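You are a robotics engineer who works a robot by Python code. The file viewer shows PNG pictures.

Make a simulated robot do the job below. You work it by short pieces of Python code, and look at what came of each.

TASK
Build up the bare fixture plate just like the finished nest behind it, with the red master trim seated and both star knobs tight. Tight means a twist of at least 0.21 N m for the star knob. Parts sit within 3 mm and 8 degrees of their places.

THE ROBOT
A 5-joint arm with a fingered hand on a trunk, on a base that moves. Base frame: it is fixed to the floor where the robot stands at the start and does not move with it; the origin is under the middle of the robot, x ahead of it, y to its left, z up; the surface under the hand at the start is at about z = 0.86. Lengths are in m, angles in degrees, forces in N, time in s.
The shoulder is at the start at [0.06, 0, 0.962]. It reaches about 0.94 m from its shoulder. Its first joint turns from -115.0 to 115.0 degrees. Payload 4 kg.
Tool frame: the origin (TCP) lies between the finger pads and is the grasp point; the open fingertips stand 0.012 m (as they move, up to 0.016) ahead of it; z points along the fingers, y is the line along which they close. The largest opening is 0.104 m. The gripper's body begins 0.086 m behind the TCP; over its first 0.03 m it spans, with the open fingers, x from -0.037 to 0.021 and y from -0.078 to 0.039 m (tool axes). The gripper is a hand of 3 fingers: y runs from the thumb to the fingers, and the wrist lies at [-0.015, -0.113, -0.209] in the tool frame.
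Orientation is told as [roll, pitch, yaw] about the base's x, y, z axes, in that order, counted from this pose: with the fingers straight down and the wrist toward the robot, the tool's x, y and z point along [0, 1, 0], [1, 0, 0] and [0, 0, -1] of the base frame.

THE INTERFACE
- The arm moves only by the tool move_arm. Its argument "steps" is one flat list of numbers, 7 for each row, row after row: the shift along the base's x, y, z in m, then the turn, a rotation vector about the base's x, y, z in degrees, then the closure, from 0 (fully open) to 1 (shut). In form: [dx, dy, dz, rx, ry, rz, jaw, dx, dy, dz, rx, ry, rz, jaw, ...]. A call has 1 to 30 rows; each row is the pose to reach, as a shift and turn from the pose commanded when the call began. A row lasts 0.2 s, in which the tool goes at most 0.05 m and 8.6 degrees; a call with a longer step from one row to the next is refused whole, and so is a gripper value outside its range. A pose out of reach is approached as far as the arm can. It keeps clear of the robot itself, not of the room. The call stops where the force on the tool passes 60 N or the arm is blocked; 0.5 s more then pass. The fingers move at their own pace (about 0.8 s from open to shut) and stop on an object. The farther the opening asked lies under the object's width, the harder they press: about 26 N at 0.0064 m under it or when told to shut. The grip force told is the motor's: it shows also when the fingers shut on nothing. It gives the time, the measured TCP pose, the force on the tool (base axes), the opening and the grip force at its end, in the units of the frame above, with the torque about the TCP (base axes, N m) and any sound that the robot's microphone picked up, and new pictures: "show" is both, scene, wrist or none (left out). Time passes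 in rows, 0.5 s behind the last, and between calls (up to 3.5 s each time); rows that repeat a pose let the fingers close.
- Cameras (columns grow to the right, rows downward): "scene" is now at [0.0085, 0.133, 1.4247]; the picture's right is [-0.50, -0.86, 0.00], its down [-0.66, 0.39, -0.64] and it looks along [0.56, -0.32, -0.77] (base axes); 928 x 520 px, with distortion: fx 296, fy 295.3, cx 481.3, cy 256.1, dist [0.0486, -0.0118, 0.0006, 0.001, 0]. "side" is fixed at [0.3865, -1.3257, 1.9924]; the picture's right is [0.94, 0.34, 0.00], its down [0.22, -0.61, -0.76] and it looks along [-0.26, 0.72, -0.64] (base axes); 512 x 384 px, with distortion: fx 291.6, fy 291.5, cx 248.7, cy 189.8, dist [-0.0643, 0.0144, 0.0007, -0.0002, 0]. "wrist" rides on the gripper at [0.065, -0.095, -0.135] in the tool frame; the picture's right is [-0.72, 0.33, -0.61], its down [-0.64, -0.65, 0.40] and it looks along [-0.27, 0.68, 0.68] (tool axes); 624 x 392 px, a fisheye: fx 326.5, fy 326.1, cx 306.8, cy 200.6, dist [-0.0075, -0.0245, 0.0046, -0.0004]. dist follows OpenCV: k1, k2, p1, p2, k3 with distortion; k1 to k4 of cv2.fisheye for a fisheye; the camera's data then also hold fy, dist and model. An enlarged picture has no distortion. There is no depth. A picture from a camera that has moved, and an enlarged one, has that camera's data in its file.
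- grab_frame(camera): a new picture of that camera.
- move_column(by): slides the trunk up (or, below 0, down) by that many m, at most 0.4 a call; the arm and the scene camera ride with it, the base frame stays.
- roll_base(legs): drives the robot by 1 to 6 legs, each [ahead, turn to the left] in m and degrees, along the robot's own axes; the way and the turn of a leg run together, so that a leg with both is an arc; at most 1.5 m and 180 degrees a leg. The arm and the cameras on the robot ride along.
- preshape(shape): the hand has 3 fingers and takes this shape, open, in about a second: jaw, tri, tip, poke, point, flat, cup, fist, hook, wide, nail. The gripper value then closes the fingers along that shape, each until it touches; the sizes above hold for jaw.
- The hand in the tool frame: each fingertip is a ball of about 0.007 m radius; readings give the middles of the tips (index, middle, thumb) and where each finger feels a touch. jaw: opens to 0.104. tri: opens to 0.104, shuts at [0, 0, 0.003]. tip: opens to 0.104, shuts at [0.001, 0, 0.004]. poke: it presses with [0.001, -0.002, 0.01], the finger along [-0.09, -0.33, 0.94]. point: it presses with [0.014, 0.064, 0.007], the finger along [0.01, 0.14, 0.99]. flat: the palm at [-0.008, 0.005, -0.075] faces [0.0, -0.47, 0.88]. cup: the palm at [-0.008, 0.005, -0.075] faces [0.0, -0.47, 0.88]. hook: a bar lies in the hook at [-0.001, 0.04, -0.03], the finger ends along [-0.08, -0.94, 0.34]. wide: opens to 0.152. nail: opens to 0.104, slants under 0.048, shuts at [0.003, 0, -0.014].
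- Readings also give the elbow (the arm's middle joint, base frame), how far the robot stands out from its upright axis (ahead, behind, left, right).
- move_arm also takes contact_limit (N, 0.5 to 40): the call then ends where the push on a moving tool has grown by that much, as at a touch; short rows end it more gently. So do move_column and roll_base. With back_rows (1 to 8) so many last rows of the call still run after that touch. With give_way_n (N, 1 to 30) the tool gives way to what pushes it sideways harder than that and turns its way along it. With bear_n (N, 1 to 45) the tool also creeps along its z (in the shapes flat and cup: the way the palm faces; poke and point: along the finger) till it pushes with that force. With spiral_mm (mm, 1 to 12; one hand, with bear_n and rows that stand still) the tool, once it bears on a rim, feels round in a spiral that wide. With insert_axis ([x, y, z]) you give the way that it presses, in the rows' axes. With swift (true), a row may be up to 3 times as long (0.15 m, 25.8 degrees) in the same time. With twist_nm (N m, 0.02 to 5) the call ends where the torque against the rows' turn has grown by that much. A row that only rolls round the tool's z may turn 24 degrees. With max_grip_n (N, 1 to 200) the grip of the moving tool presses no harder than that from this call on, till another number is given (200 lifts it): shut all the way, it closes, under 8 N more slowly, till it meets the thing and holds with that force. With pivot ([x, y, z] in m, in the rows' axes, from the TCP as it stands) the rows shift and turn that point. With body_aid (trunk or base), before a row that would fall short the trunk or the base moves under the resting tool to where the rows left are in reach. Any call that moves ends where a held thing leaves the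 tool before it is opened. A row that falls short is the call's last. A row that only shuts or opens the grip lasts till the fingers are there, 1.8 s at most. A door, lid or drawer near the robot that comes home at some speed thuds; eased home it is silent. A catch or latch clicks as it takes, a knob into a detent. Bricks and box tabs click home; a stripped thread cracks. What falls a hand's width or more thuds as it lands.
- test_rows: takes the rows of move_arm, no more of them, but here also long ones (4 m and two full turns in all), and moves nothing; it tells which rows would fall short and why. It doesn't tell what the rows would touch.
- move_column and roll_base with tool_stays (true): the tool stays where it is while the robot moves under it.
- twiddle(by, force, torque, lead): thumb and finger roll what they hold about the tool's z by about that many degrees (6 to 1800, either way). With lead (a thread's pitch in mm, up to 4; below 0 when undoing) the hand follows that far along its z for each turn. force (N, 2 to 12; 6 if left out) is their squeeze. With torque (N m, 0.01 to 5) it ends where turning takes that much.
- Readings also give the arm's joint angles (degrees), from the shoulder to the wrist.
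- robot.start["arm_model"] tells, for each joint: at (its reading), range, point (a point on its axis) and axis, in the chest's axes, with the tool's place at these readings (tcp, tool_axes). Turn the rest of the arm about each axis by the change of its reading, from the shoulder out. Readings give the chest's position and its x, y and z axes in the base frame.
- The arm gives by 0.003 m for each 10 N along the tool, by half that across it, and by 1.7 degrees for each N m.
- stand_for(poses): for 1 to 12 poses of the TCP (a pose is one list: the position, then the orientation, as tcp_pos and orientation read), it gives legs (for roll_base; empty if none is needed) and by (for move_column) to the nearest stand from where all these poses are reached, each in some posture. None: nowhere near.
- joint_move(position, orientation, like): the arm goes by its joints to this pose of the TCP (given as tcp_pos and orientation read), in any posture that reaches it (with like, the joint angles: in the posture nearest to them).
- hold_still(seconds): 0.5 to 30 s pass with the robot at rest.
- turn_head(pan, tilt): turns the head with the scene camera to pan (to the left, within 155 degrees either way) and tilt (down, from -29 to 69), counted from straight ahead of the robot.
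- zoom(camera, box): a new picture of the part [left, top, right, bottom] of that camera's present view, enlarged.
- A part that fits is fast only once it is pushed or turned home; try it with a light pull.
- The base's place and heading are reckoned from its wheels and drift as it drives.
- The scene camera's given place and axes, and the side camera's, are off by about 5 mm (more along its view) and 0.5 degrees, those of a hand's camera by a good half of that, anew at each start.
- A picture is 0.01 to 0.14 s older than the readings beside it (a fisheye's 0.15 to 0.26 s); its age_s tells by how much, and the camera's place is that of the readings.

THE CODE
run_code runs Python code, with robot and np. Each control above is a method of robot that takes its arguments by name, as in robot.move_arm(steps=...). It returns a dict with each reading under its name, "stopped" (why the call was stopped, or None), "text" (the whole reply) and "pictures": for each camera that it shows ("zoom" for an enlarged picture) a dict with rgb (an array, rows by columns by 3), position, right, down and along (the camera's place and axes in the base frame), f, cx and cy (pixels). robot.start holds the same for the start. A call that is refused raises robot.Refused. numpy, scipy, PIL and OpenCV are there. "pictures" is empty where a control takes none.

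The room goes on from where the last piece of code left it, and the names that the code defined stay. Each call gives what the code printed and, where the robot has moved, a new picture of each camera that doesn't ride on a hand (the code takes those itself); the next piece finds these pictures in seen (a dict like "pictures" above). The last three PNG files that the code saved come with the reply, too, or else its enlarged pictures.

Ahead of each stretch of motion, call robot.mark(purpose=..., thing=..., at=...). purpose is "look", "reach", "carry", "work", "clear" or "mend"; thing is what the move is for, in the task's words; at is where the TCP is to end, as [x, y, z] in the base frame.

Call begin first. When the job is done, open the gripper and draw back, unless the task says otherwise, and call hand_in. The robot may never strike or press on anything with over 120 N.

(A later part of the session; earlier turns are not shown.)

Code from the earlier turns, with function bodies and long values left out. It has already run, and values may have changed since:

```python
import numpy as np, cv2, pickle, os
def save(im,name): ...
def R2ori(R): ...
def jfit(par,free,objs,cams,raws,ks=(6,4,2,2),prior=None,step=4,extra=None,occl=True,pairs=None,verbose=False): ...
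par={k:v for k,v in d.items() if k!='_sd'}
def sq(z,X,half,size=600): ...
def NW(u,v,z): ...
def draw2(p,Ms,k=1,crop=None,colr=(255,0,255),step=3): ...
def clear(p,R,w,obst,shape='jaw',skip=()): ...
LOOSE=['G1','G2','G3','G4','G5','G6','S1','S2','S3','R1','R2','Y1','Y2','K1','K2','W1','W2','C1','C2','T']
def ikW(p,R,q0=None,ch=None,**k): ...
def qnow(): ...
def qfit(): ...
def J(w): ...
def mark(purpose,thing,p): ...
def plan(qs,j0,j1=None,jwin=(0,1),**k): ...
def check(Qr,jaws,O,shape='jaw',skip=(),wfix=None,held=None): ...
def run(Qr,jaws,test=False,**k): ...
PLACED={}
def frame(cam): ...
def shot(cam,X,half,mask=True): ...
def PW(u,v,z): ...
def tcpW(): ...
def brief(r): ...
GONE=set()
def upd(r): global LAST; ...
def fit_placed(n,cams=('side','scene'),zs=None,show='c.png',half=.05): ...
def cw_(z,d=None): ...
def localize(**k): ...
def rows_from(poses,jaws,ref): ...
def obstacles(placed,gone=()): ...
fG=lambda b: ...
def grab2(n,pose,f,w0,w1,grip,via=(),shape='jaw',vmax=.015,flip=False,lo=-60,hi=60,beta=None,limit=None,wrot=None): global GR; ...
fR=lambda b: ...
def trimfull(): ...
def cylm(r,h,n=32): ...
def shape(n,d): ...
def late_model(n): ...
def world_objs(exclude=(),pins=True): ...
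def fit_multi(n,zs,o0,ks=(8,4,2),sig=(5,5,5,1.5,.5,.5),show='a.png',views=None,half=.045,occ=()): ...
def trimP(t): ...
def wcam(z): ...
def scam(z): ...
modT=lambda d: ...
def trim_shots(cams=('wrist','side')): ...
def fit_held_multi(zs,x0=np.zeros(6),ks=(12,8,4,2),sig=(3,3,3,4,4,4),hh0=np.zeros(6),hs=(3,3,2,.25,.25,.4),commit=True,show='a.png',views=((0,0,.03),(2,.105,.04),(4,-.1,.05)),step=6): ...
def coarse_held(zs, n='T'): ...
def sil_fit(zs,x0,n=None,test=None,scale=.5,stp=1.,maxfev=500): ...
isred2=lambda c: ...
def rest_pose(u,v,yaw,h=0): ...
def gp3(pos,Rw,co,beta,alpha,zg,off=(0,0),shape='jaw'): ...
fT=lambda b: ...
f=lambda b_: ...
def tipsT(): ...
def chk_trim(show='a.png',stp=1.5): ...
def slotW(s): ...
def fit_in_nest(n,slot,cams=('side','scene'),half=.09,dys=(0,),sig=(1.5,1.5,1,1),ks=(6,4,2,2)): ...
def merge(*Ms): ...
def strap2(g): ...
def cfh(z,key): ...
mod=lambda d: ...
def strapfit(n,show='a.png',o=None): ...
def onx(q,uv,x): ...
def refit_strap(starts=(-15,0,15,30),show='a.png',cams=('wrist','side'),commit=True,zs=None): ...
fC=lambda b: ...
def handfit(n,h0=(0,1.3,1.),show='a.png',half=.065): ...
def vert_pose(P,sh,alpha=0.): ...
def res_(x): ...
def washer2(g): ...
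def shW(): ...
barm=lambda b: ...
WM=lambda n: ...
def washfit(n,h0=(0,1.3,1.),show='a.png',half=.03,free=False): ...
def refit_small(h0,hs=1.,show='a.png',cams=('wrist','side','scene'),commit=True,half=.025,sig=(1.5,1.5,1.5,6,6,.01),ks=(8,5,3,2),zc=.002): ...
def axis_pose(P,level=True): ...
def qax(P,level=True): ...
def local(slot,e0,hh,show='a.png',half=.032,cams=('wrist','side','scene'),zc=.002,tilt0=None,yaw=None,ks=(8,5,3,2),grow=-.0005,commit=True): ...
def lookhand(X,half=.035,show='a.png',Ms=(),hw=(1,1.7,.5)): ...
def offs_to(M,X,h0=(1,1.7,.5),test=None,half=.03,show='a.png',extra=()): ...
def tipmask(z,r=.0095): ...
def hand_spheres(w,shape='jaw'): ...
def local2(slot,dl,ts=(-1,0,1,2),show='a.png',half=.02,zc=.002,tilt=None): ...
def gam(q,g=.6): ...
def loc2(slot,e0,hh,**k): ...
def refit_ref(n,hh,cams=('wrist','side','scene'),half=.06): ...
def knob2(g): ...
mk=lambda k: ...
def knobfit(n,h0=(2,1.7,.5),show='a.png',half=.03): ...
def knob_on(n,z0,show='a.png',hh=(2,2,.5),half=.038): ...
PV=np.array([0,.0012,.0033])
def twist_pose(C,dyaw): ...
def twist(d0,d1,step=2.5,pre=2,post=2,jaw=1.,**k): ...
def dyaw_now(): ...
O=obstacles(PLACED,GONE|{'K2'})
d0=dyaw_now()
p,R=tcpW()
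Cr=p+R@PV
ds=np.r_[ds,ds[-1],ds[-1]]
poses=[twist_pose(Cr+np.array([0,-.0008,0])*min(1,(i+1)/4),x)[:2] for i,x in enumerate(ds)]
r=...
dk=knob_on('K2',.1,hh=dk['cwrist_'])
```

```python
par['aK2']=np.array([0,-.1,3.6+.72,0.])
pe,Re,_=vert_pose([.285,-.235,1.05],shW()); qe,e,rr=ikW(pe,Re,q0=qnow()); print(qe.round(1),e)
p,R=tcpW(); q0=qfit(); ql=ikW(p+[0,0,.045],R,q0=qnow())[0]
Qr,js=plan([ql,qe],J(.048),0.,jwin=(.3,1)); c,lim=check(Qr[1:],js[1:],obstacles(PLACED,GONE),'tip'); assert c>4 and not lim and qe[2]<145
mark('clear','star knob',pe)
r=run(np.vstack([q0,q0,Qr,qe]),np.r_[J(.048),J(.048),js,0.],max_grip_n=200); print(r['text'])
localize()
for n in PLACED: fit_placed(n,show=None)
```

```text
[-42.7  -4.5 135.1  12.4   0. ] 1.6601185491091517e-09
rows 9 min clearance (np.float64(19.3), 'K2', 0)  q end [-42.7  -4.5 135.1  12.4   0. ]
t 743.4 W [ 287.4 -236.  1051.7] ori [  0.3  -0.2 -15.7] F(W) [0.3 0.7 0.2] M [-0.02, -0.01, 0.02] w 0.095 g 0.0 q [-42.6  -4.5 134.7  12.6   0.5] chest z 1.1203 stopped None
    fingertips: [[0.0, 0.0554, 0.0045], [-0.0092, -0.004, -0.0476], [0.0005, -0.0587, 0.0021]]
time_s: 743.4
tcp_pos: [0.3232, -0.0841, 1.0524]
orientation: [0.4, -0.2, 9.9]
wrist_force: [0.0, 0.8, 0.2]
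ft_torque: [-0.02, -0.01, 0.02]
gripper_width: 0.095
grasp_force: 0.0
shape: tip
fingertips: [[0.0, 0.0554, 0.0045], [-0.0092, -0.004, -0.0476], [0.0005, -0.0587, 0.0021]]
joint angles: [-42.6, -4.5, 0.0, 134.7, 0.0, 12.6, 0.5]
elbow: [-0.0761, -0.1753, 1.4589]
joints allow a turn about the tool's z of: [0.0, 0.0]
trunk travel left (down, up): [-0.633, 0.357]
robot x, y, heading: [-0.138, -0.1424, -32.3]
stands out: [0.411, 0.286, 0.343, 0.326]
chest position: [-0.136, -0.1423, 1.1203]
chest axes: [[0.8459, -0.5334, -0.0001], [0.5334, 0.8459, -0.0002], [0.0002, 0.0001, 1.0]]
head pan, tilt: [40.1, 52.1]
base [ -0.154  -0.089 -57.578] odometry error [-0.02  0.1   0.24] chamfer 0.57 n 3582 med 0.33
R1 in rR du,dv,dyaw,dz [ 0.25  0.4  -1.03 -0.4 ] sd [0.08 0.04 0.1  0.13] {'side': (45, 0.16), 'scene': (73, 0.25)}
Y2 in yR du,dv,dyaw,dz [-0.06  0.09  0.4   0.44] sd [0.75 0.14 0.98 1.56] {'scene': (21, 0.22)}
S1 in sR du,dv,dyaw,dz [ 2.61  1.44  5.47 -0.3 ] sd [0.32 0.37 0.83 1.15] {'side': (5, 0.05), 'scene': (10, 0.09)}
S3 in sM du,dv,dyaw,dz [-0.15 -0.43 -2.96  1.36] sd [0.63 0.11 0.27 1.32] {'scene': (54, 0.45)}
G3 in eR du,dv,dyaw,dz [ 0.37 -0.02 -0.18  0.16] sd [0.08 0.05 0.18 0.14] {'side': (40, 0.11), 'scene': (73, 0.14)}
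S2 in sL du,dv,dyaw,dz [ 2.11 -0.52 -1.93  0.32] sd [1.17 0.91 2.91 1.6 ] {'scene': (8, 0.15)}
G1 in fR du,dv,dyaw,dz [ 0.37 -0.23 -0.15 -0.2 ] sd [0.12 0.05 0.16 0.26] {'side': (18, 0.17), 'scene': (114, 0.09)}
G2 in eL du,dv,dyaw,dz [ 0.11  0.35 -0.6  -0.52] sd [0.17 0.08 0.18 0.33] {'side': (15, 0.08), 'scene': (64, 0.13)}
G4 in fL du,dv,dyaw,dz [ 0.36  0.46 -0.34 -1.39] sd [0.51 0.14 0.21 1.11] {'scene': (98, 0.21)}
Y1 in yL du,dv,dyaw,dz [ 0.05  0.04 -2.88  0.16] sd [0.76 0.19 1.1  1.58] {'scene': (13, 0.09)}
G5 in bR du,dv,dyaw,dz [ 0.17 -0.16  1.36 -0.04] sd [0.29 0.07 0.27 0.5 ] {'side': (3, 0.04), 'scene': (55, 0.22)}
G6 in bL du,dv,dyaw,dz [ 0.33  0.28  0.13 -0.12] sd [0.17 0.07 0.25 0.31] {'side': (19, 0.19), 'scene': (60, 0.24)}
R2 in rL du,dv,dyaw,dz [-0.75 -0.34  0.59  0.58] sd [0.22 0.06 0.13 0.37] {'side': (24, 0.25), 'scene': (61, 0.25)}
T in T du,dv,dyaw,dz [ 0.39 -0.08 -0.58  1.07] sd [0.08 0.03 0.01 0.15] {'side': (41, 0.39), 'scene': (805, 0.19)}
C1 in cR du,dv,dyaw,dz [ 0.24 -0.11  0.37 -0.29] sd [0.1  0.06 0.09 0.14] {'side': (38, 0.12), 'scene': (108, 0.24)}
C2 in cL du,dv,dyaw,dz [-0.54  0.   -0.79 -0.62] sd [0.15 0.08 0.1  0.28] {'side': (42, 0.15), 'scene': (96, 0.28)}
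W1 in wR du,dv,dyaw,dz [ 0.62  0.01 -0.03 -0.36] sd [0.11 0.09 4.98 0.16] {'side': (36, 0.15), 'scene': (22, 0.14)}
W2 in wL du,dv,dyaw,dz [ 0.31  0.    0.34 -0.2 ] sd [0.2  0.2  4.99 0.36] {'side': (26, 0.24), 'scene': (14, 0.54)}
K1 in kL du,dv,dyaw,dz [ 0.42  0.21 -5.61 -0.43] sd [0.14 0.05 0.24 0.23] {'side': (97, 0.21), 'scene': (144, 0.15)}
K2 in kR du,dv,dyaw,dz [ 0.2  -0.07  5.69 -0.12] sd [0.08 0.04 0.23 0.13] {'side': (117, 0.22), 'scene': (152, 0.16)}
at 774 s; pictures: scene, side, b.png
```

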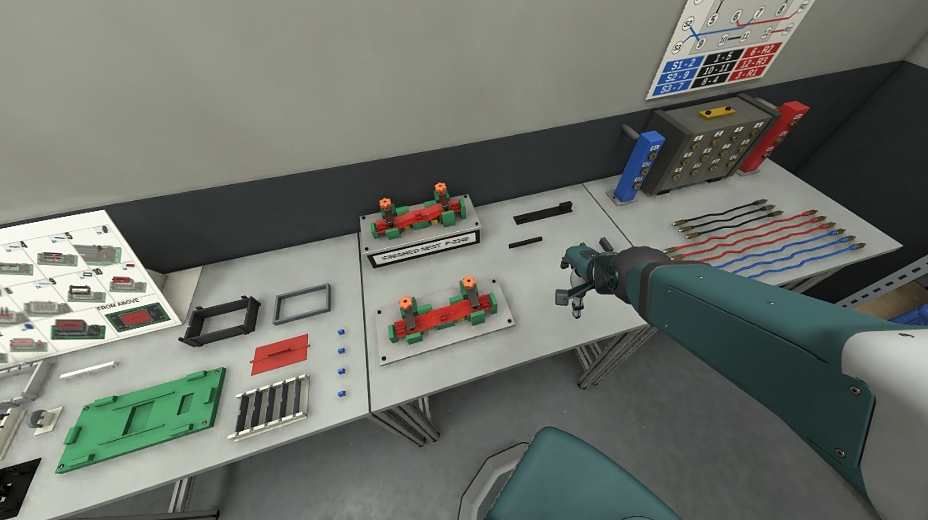

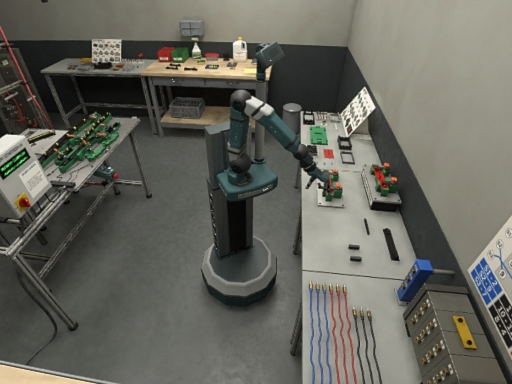

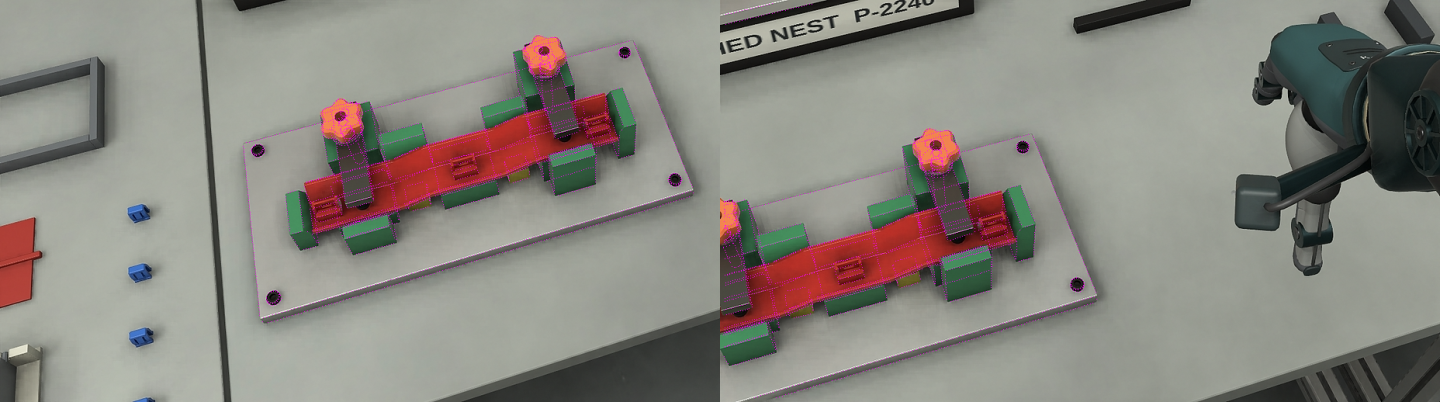

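```python
for n in ('S1','S2','S3'): par['a'+n]=np.zeros(4)
Xs=[PW(0,0,35),NW(0,0,35)]; ims=[]
for X in Xs:
    z=shot('scene',X,.2); q=sq(cw_(z),X,.17,1500); ims.append(q['rgb'][380:1120])
save(np.vstack(ims),'a.png')
Ms=[v[0](par) for k,v in world_objs().items() if k in PLACED]
row=[]
for n in ('S1','S3','S2'):
    X=slotW(PLACED[n])[0]+[-.012,0,.012]; r_=[]
    for c in ('wrist','scene'):
        z=shot(c,X,.05); r_.append(draw2(sq(cw_(z),X,.04,560),Ms) if z is not None else np.zeros((560,560,3),np.uint8))
    row.append(np.vstack(r_))
save(np.hstack(row),'c.png')
```

```text
at 780 s; pictures: a.png, c.png
```

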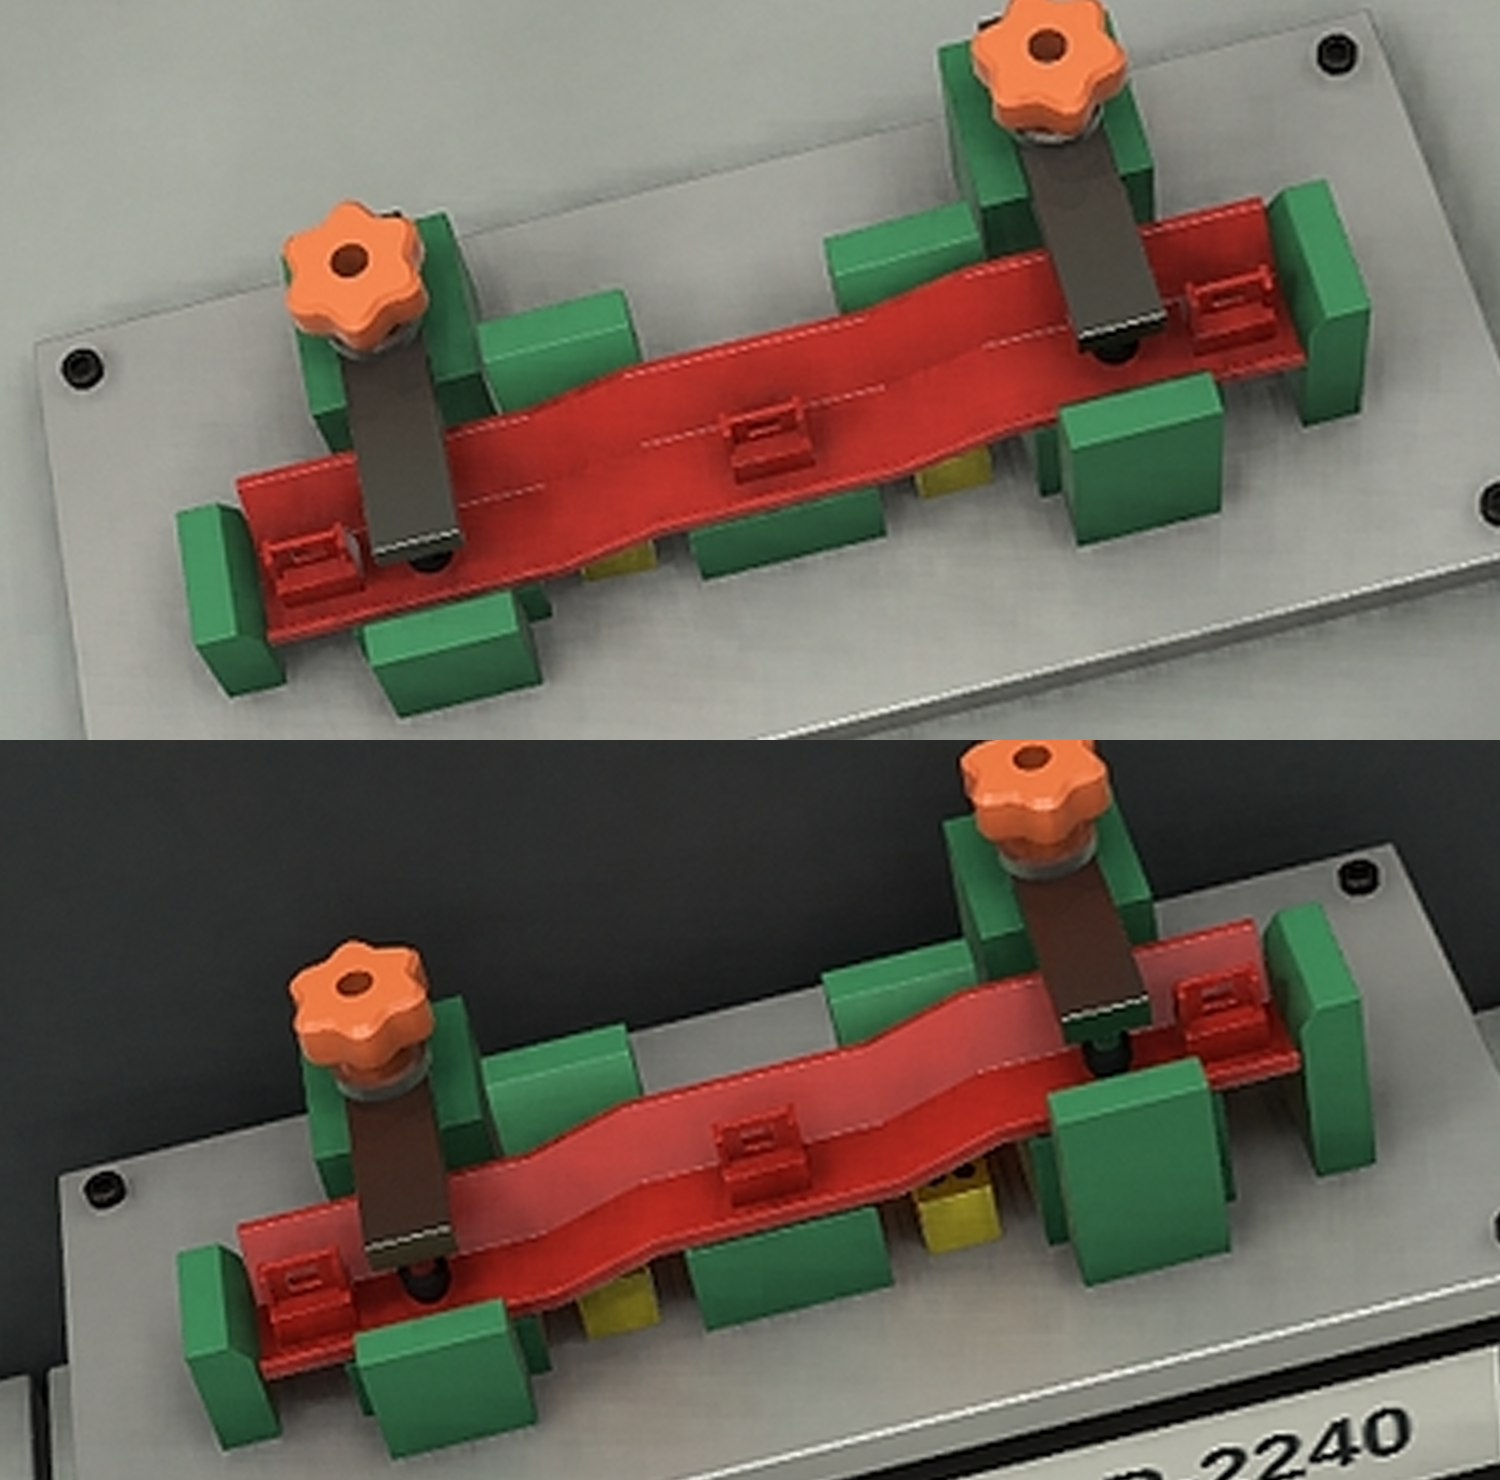

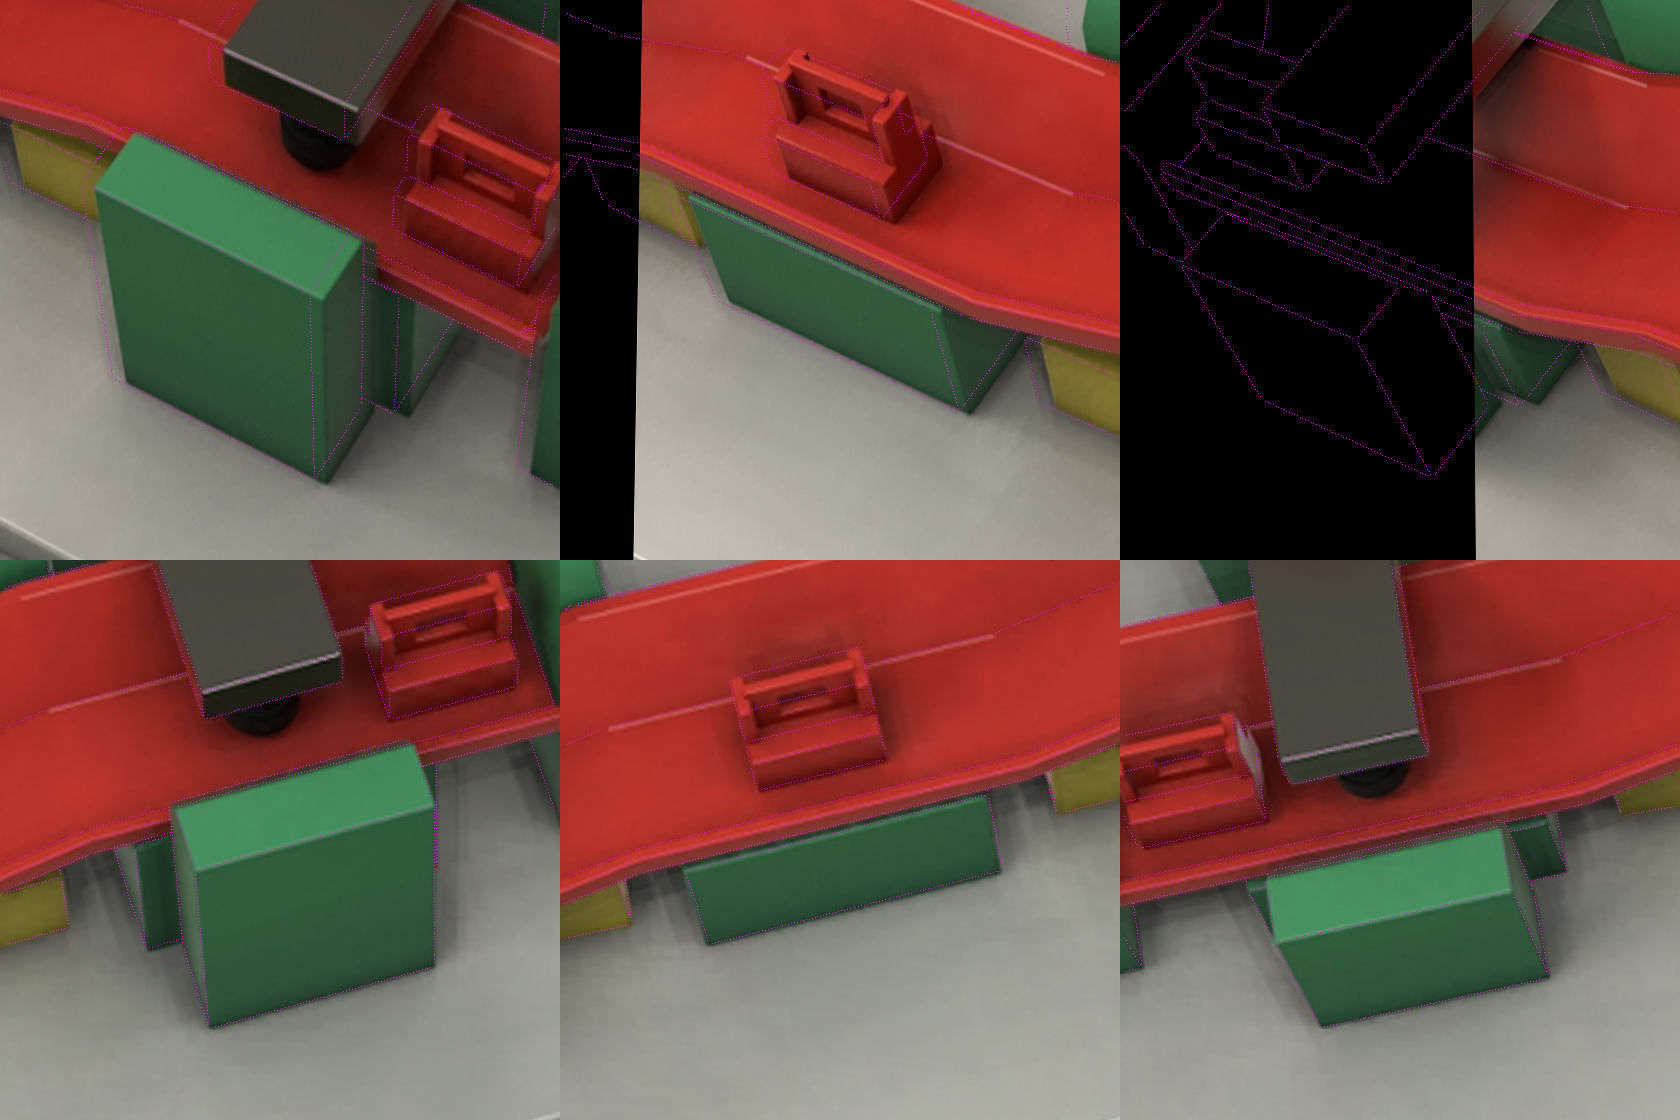

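```python
for n in ('S1','S3','S2'):
    X=slotW(PLACED[n])[0]+[-.012,0,.012]; zs=[z for z in (shot(c,X,.06) for c in ('wrist','scene','side')) if z is not None]
    WO=world_objs(); ob={k:((lambda m_:lambda d:m_)(v[0](par)),v[1]) for k,v in WO.items() if k[0]!='n' and (k in PLACED or k not in LOOSE)}
    cf=lambda z:(lambda q0:lambda d:{**q0,'position':q0['position']+d['c'+z['cam']+'_']/1e3})(cw_(z))
    c0={'cwrist_':np.array([1,2.,0]),'cside_':np.zeros(3),'cscene_':np.zeros(3)}; cs=[cf(z) for z in zs]
    for z in zs: z['ks']=1 if z['cam']=='wrist' else .35
    d,info=jfit({**par,**c0},list(c0),ob,cs,zs,ks=(12,6,3),prior=lambda d:np.concatenate([(d[k]-c0[k])*.5 for k in c0])); d.pop('_sd',None)
    ob[n]=WO[n]
    for z in zs: z['ks']=1
    d,info=jfit(d,['a'+n,*c0],ob,cs,zs,ks=(4,3,2),step=3,prior=lambda d:np.r_[d['a'+n]*.3,np.concatenate([(d[k]-c0[k])*.5 for k in c0])])
    print(n,'du,dv,dyaw,dz',d['a'+n].round(2),'sd',d['_sd']['a'+n].round(2),{zs[k[0]]['cam']:v for k,v in info.items() if k[1]==n})
for n in ('K1','K2','T'): fit_placed(n,show=None)
for n,sl in (('K1','kL'),('K2','kR')):
    try: fit_in_nest(n,sl,half=.05,sig=(1.5,1.5,30,1))
    except Exception as ex: print(ex)
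a=robot.start['pictures']['side']['rgb']; b=frame('side')['rgb']
up=lambda x:cv2.resize(x,None,fx=1.75,fy=1.75,interpolation=cv2.INTER_CUBIC)
df=np.abs(cv2.GaussianBlur(a.astype(np.float32),(0,0),1)-cv2.GaussianBlur(b.astype(np.float32),(0,0),1)).max(2)
save(np.vstack([np.hstack([up(a),up(b)]),np.hstack([up(np.repeat(np.clip(df*5,0,255).astype(np.uint8)[...,None],3,2)),up(b*0)])]),'b.png')
```

```text
S1 du,dv,dyaw,dz [ 0.03  0.04  0.54 -0.26] sd [0.1  0.08 0.21 0.2 ] {'wrist': (26, 0.14), 'scene': (31, 0.12), 'side': (9, 0.22)}
S3 du,dv,dyaw,dz [-0.24 -0.1  -1.28  0.94] sd [0.06 0.07 0.04 0.12] {'wrist': (232, 0.64), 'scene': (85, 0.72)}
S2 du,dv,dyaw,dz [ 0.86 -0.1  -0.76 -0.34] sd [0.11 0.1  0.23 0.13] {'wrist': (73, 0.29), 'scene': (21, 0.3)}
K1 in kL du,dv,dyaw,dz [ 0.44  0.21 -5.6  -0.45] sd [0.14 0.05 0.24 0.23] {'side': (98, 0.22), 'scene': (145, 0.15)}
K2 in kR du,dv,dyaw,dz [ 0.2  -0.07  5.68 -0.12] sd [0.08 0.04 0.23 0.13] {'side': (116, 0.21), 'scene': (151, 0.17)}
T in T du,dv,dyaw,dz [ 0.38 -0.08 -0.58  1.09] sd [0.08 0.04 0.01 0.15] {'side': (41, 0.38), 'scene': (805, 0.19)}
nest kL du,dv,dyaw,dz [ 0.34 -0.03 -0.16  0.98] [0.12 0.05 0.29 0.1 ] [-0.7  -1.04] [-0.45  0.13] [(107, 0.2), (170, 0.19)]
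nest kR du,dv,dyaw,dz [ 0.36 -0.11 -0.13  1.08] [0.1  0.04 0.29 0.08] [-0.44 -0.93] [-0.14 -0.06] [(128, 0.25), (175, 0.2)]
at 795 s; pictures: a.png, b.png
```

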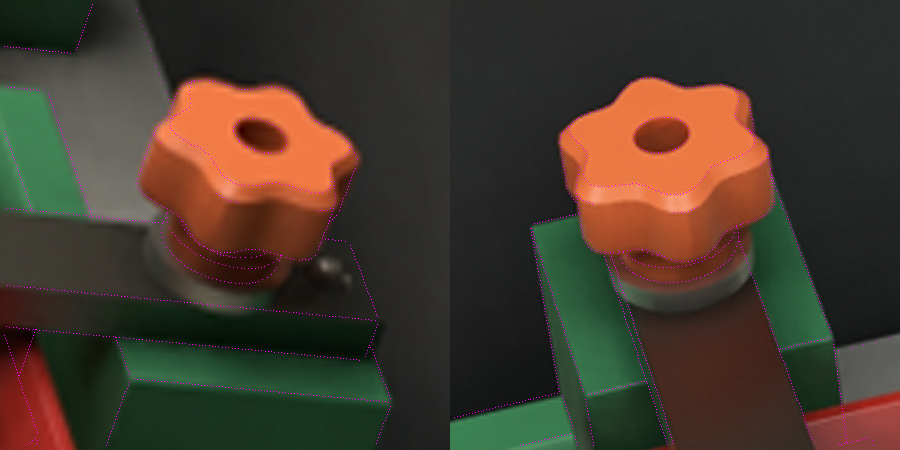

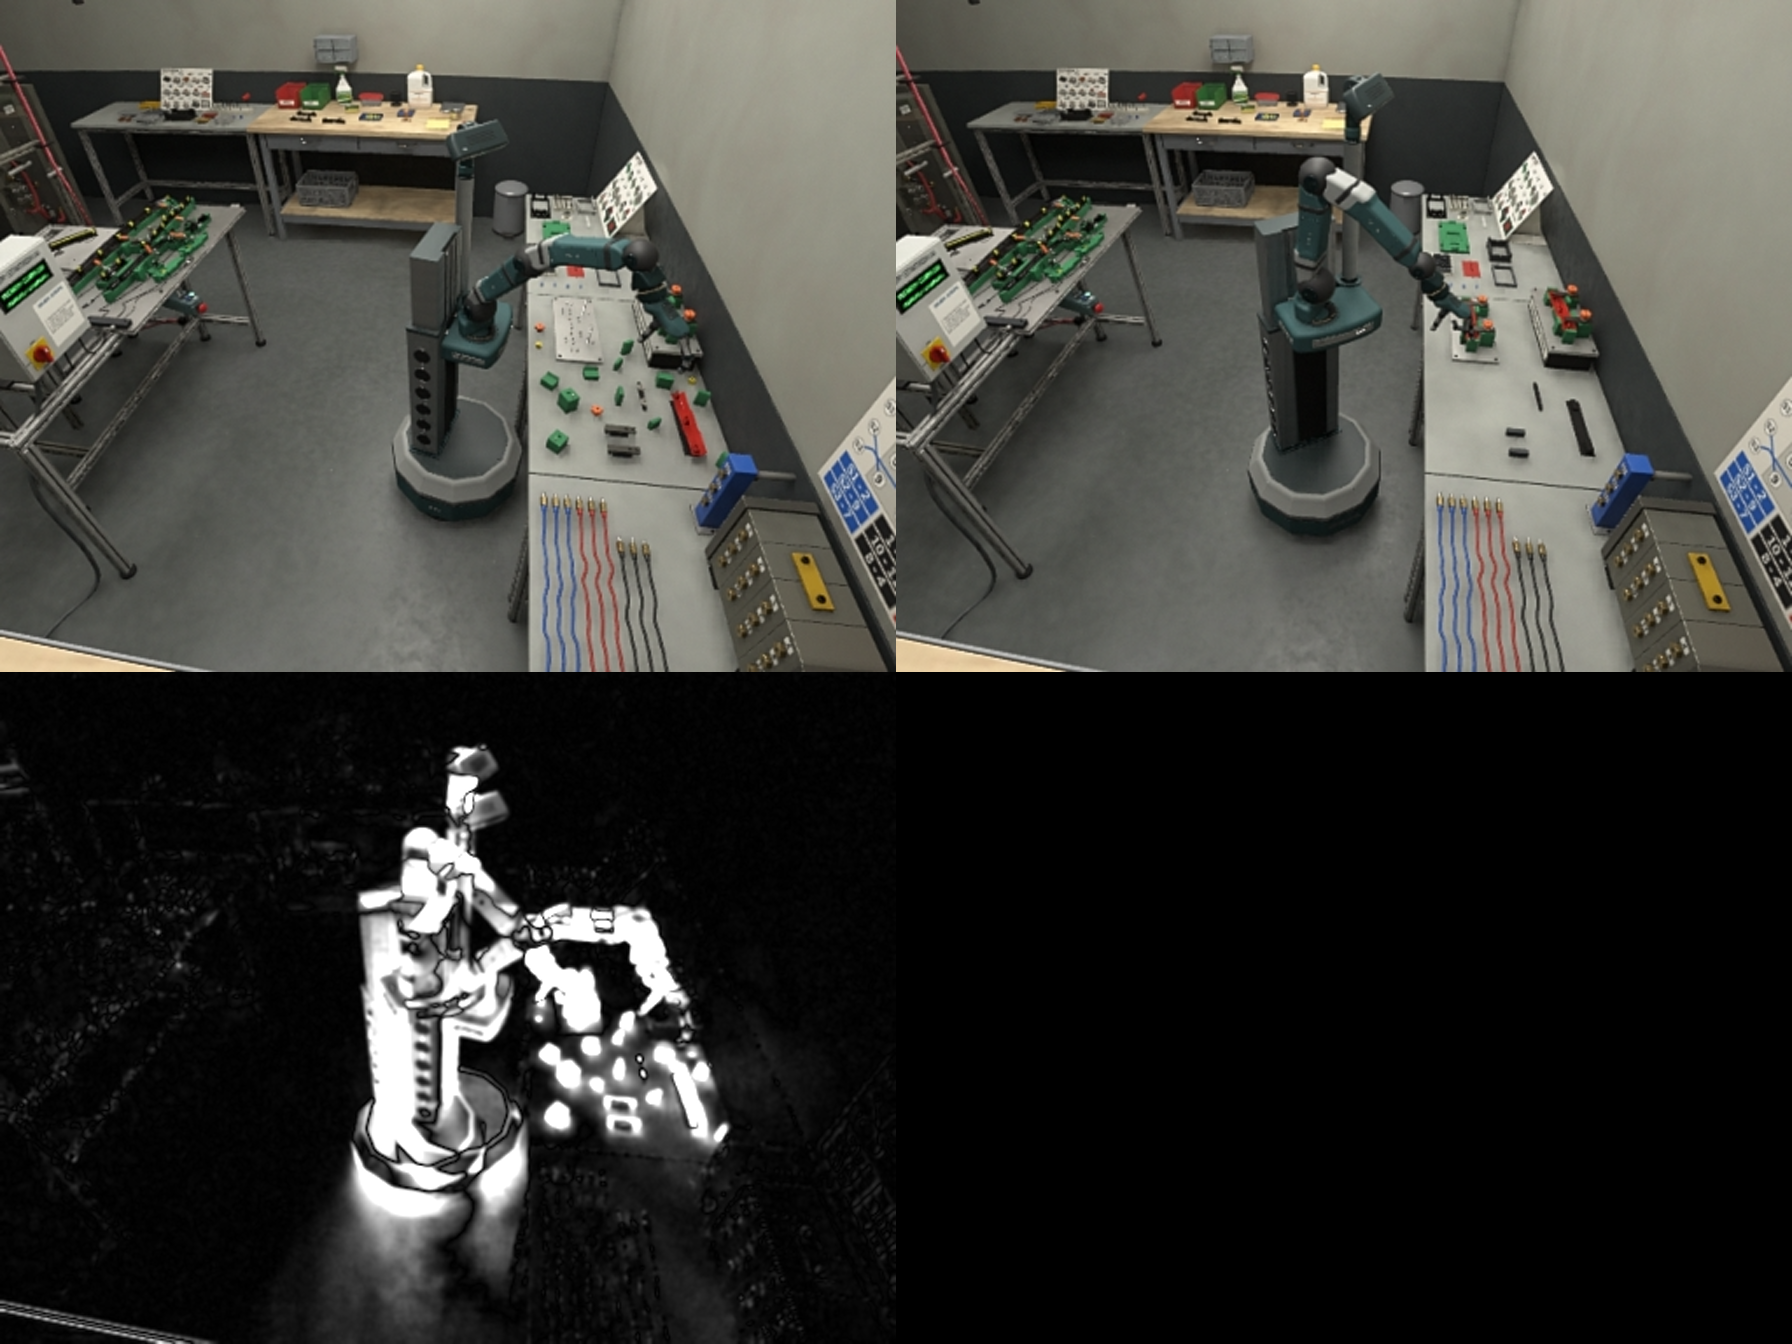

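Request:
hand_in()

```text
Handed in.
```

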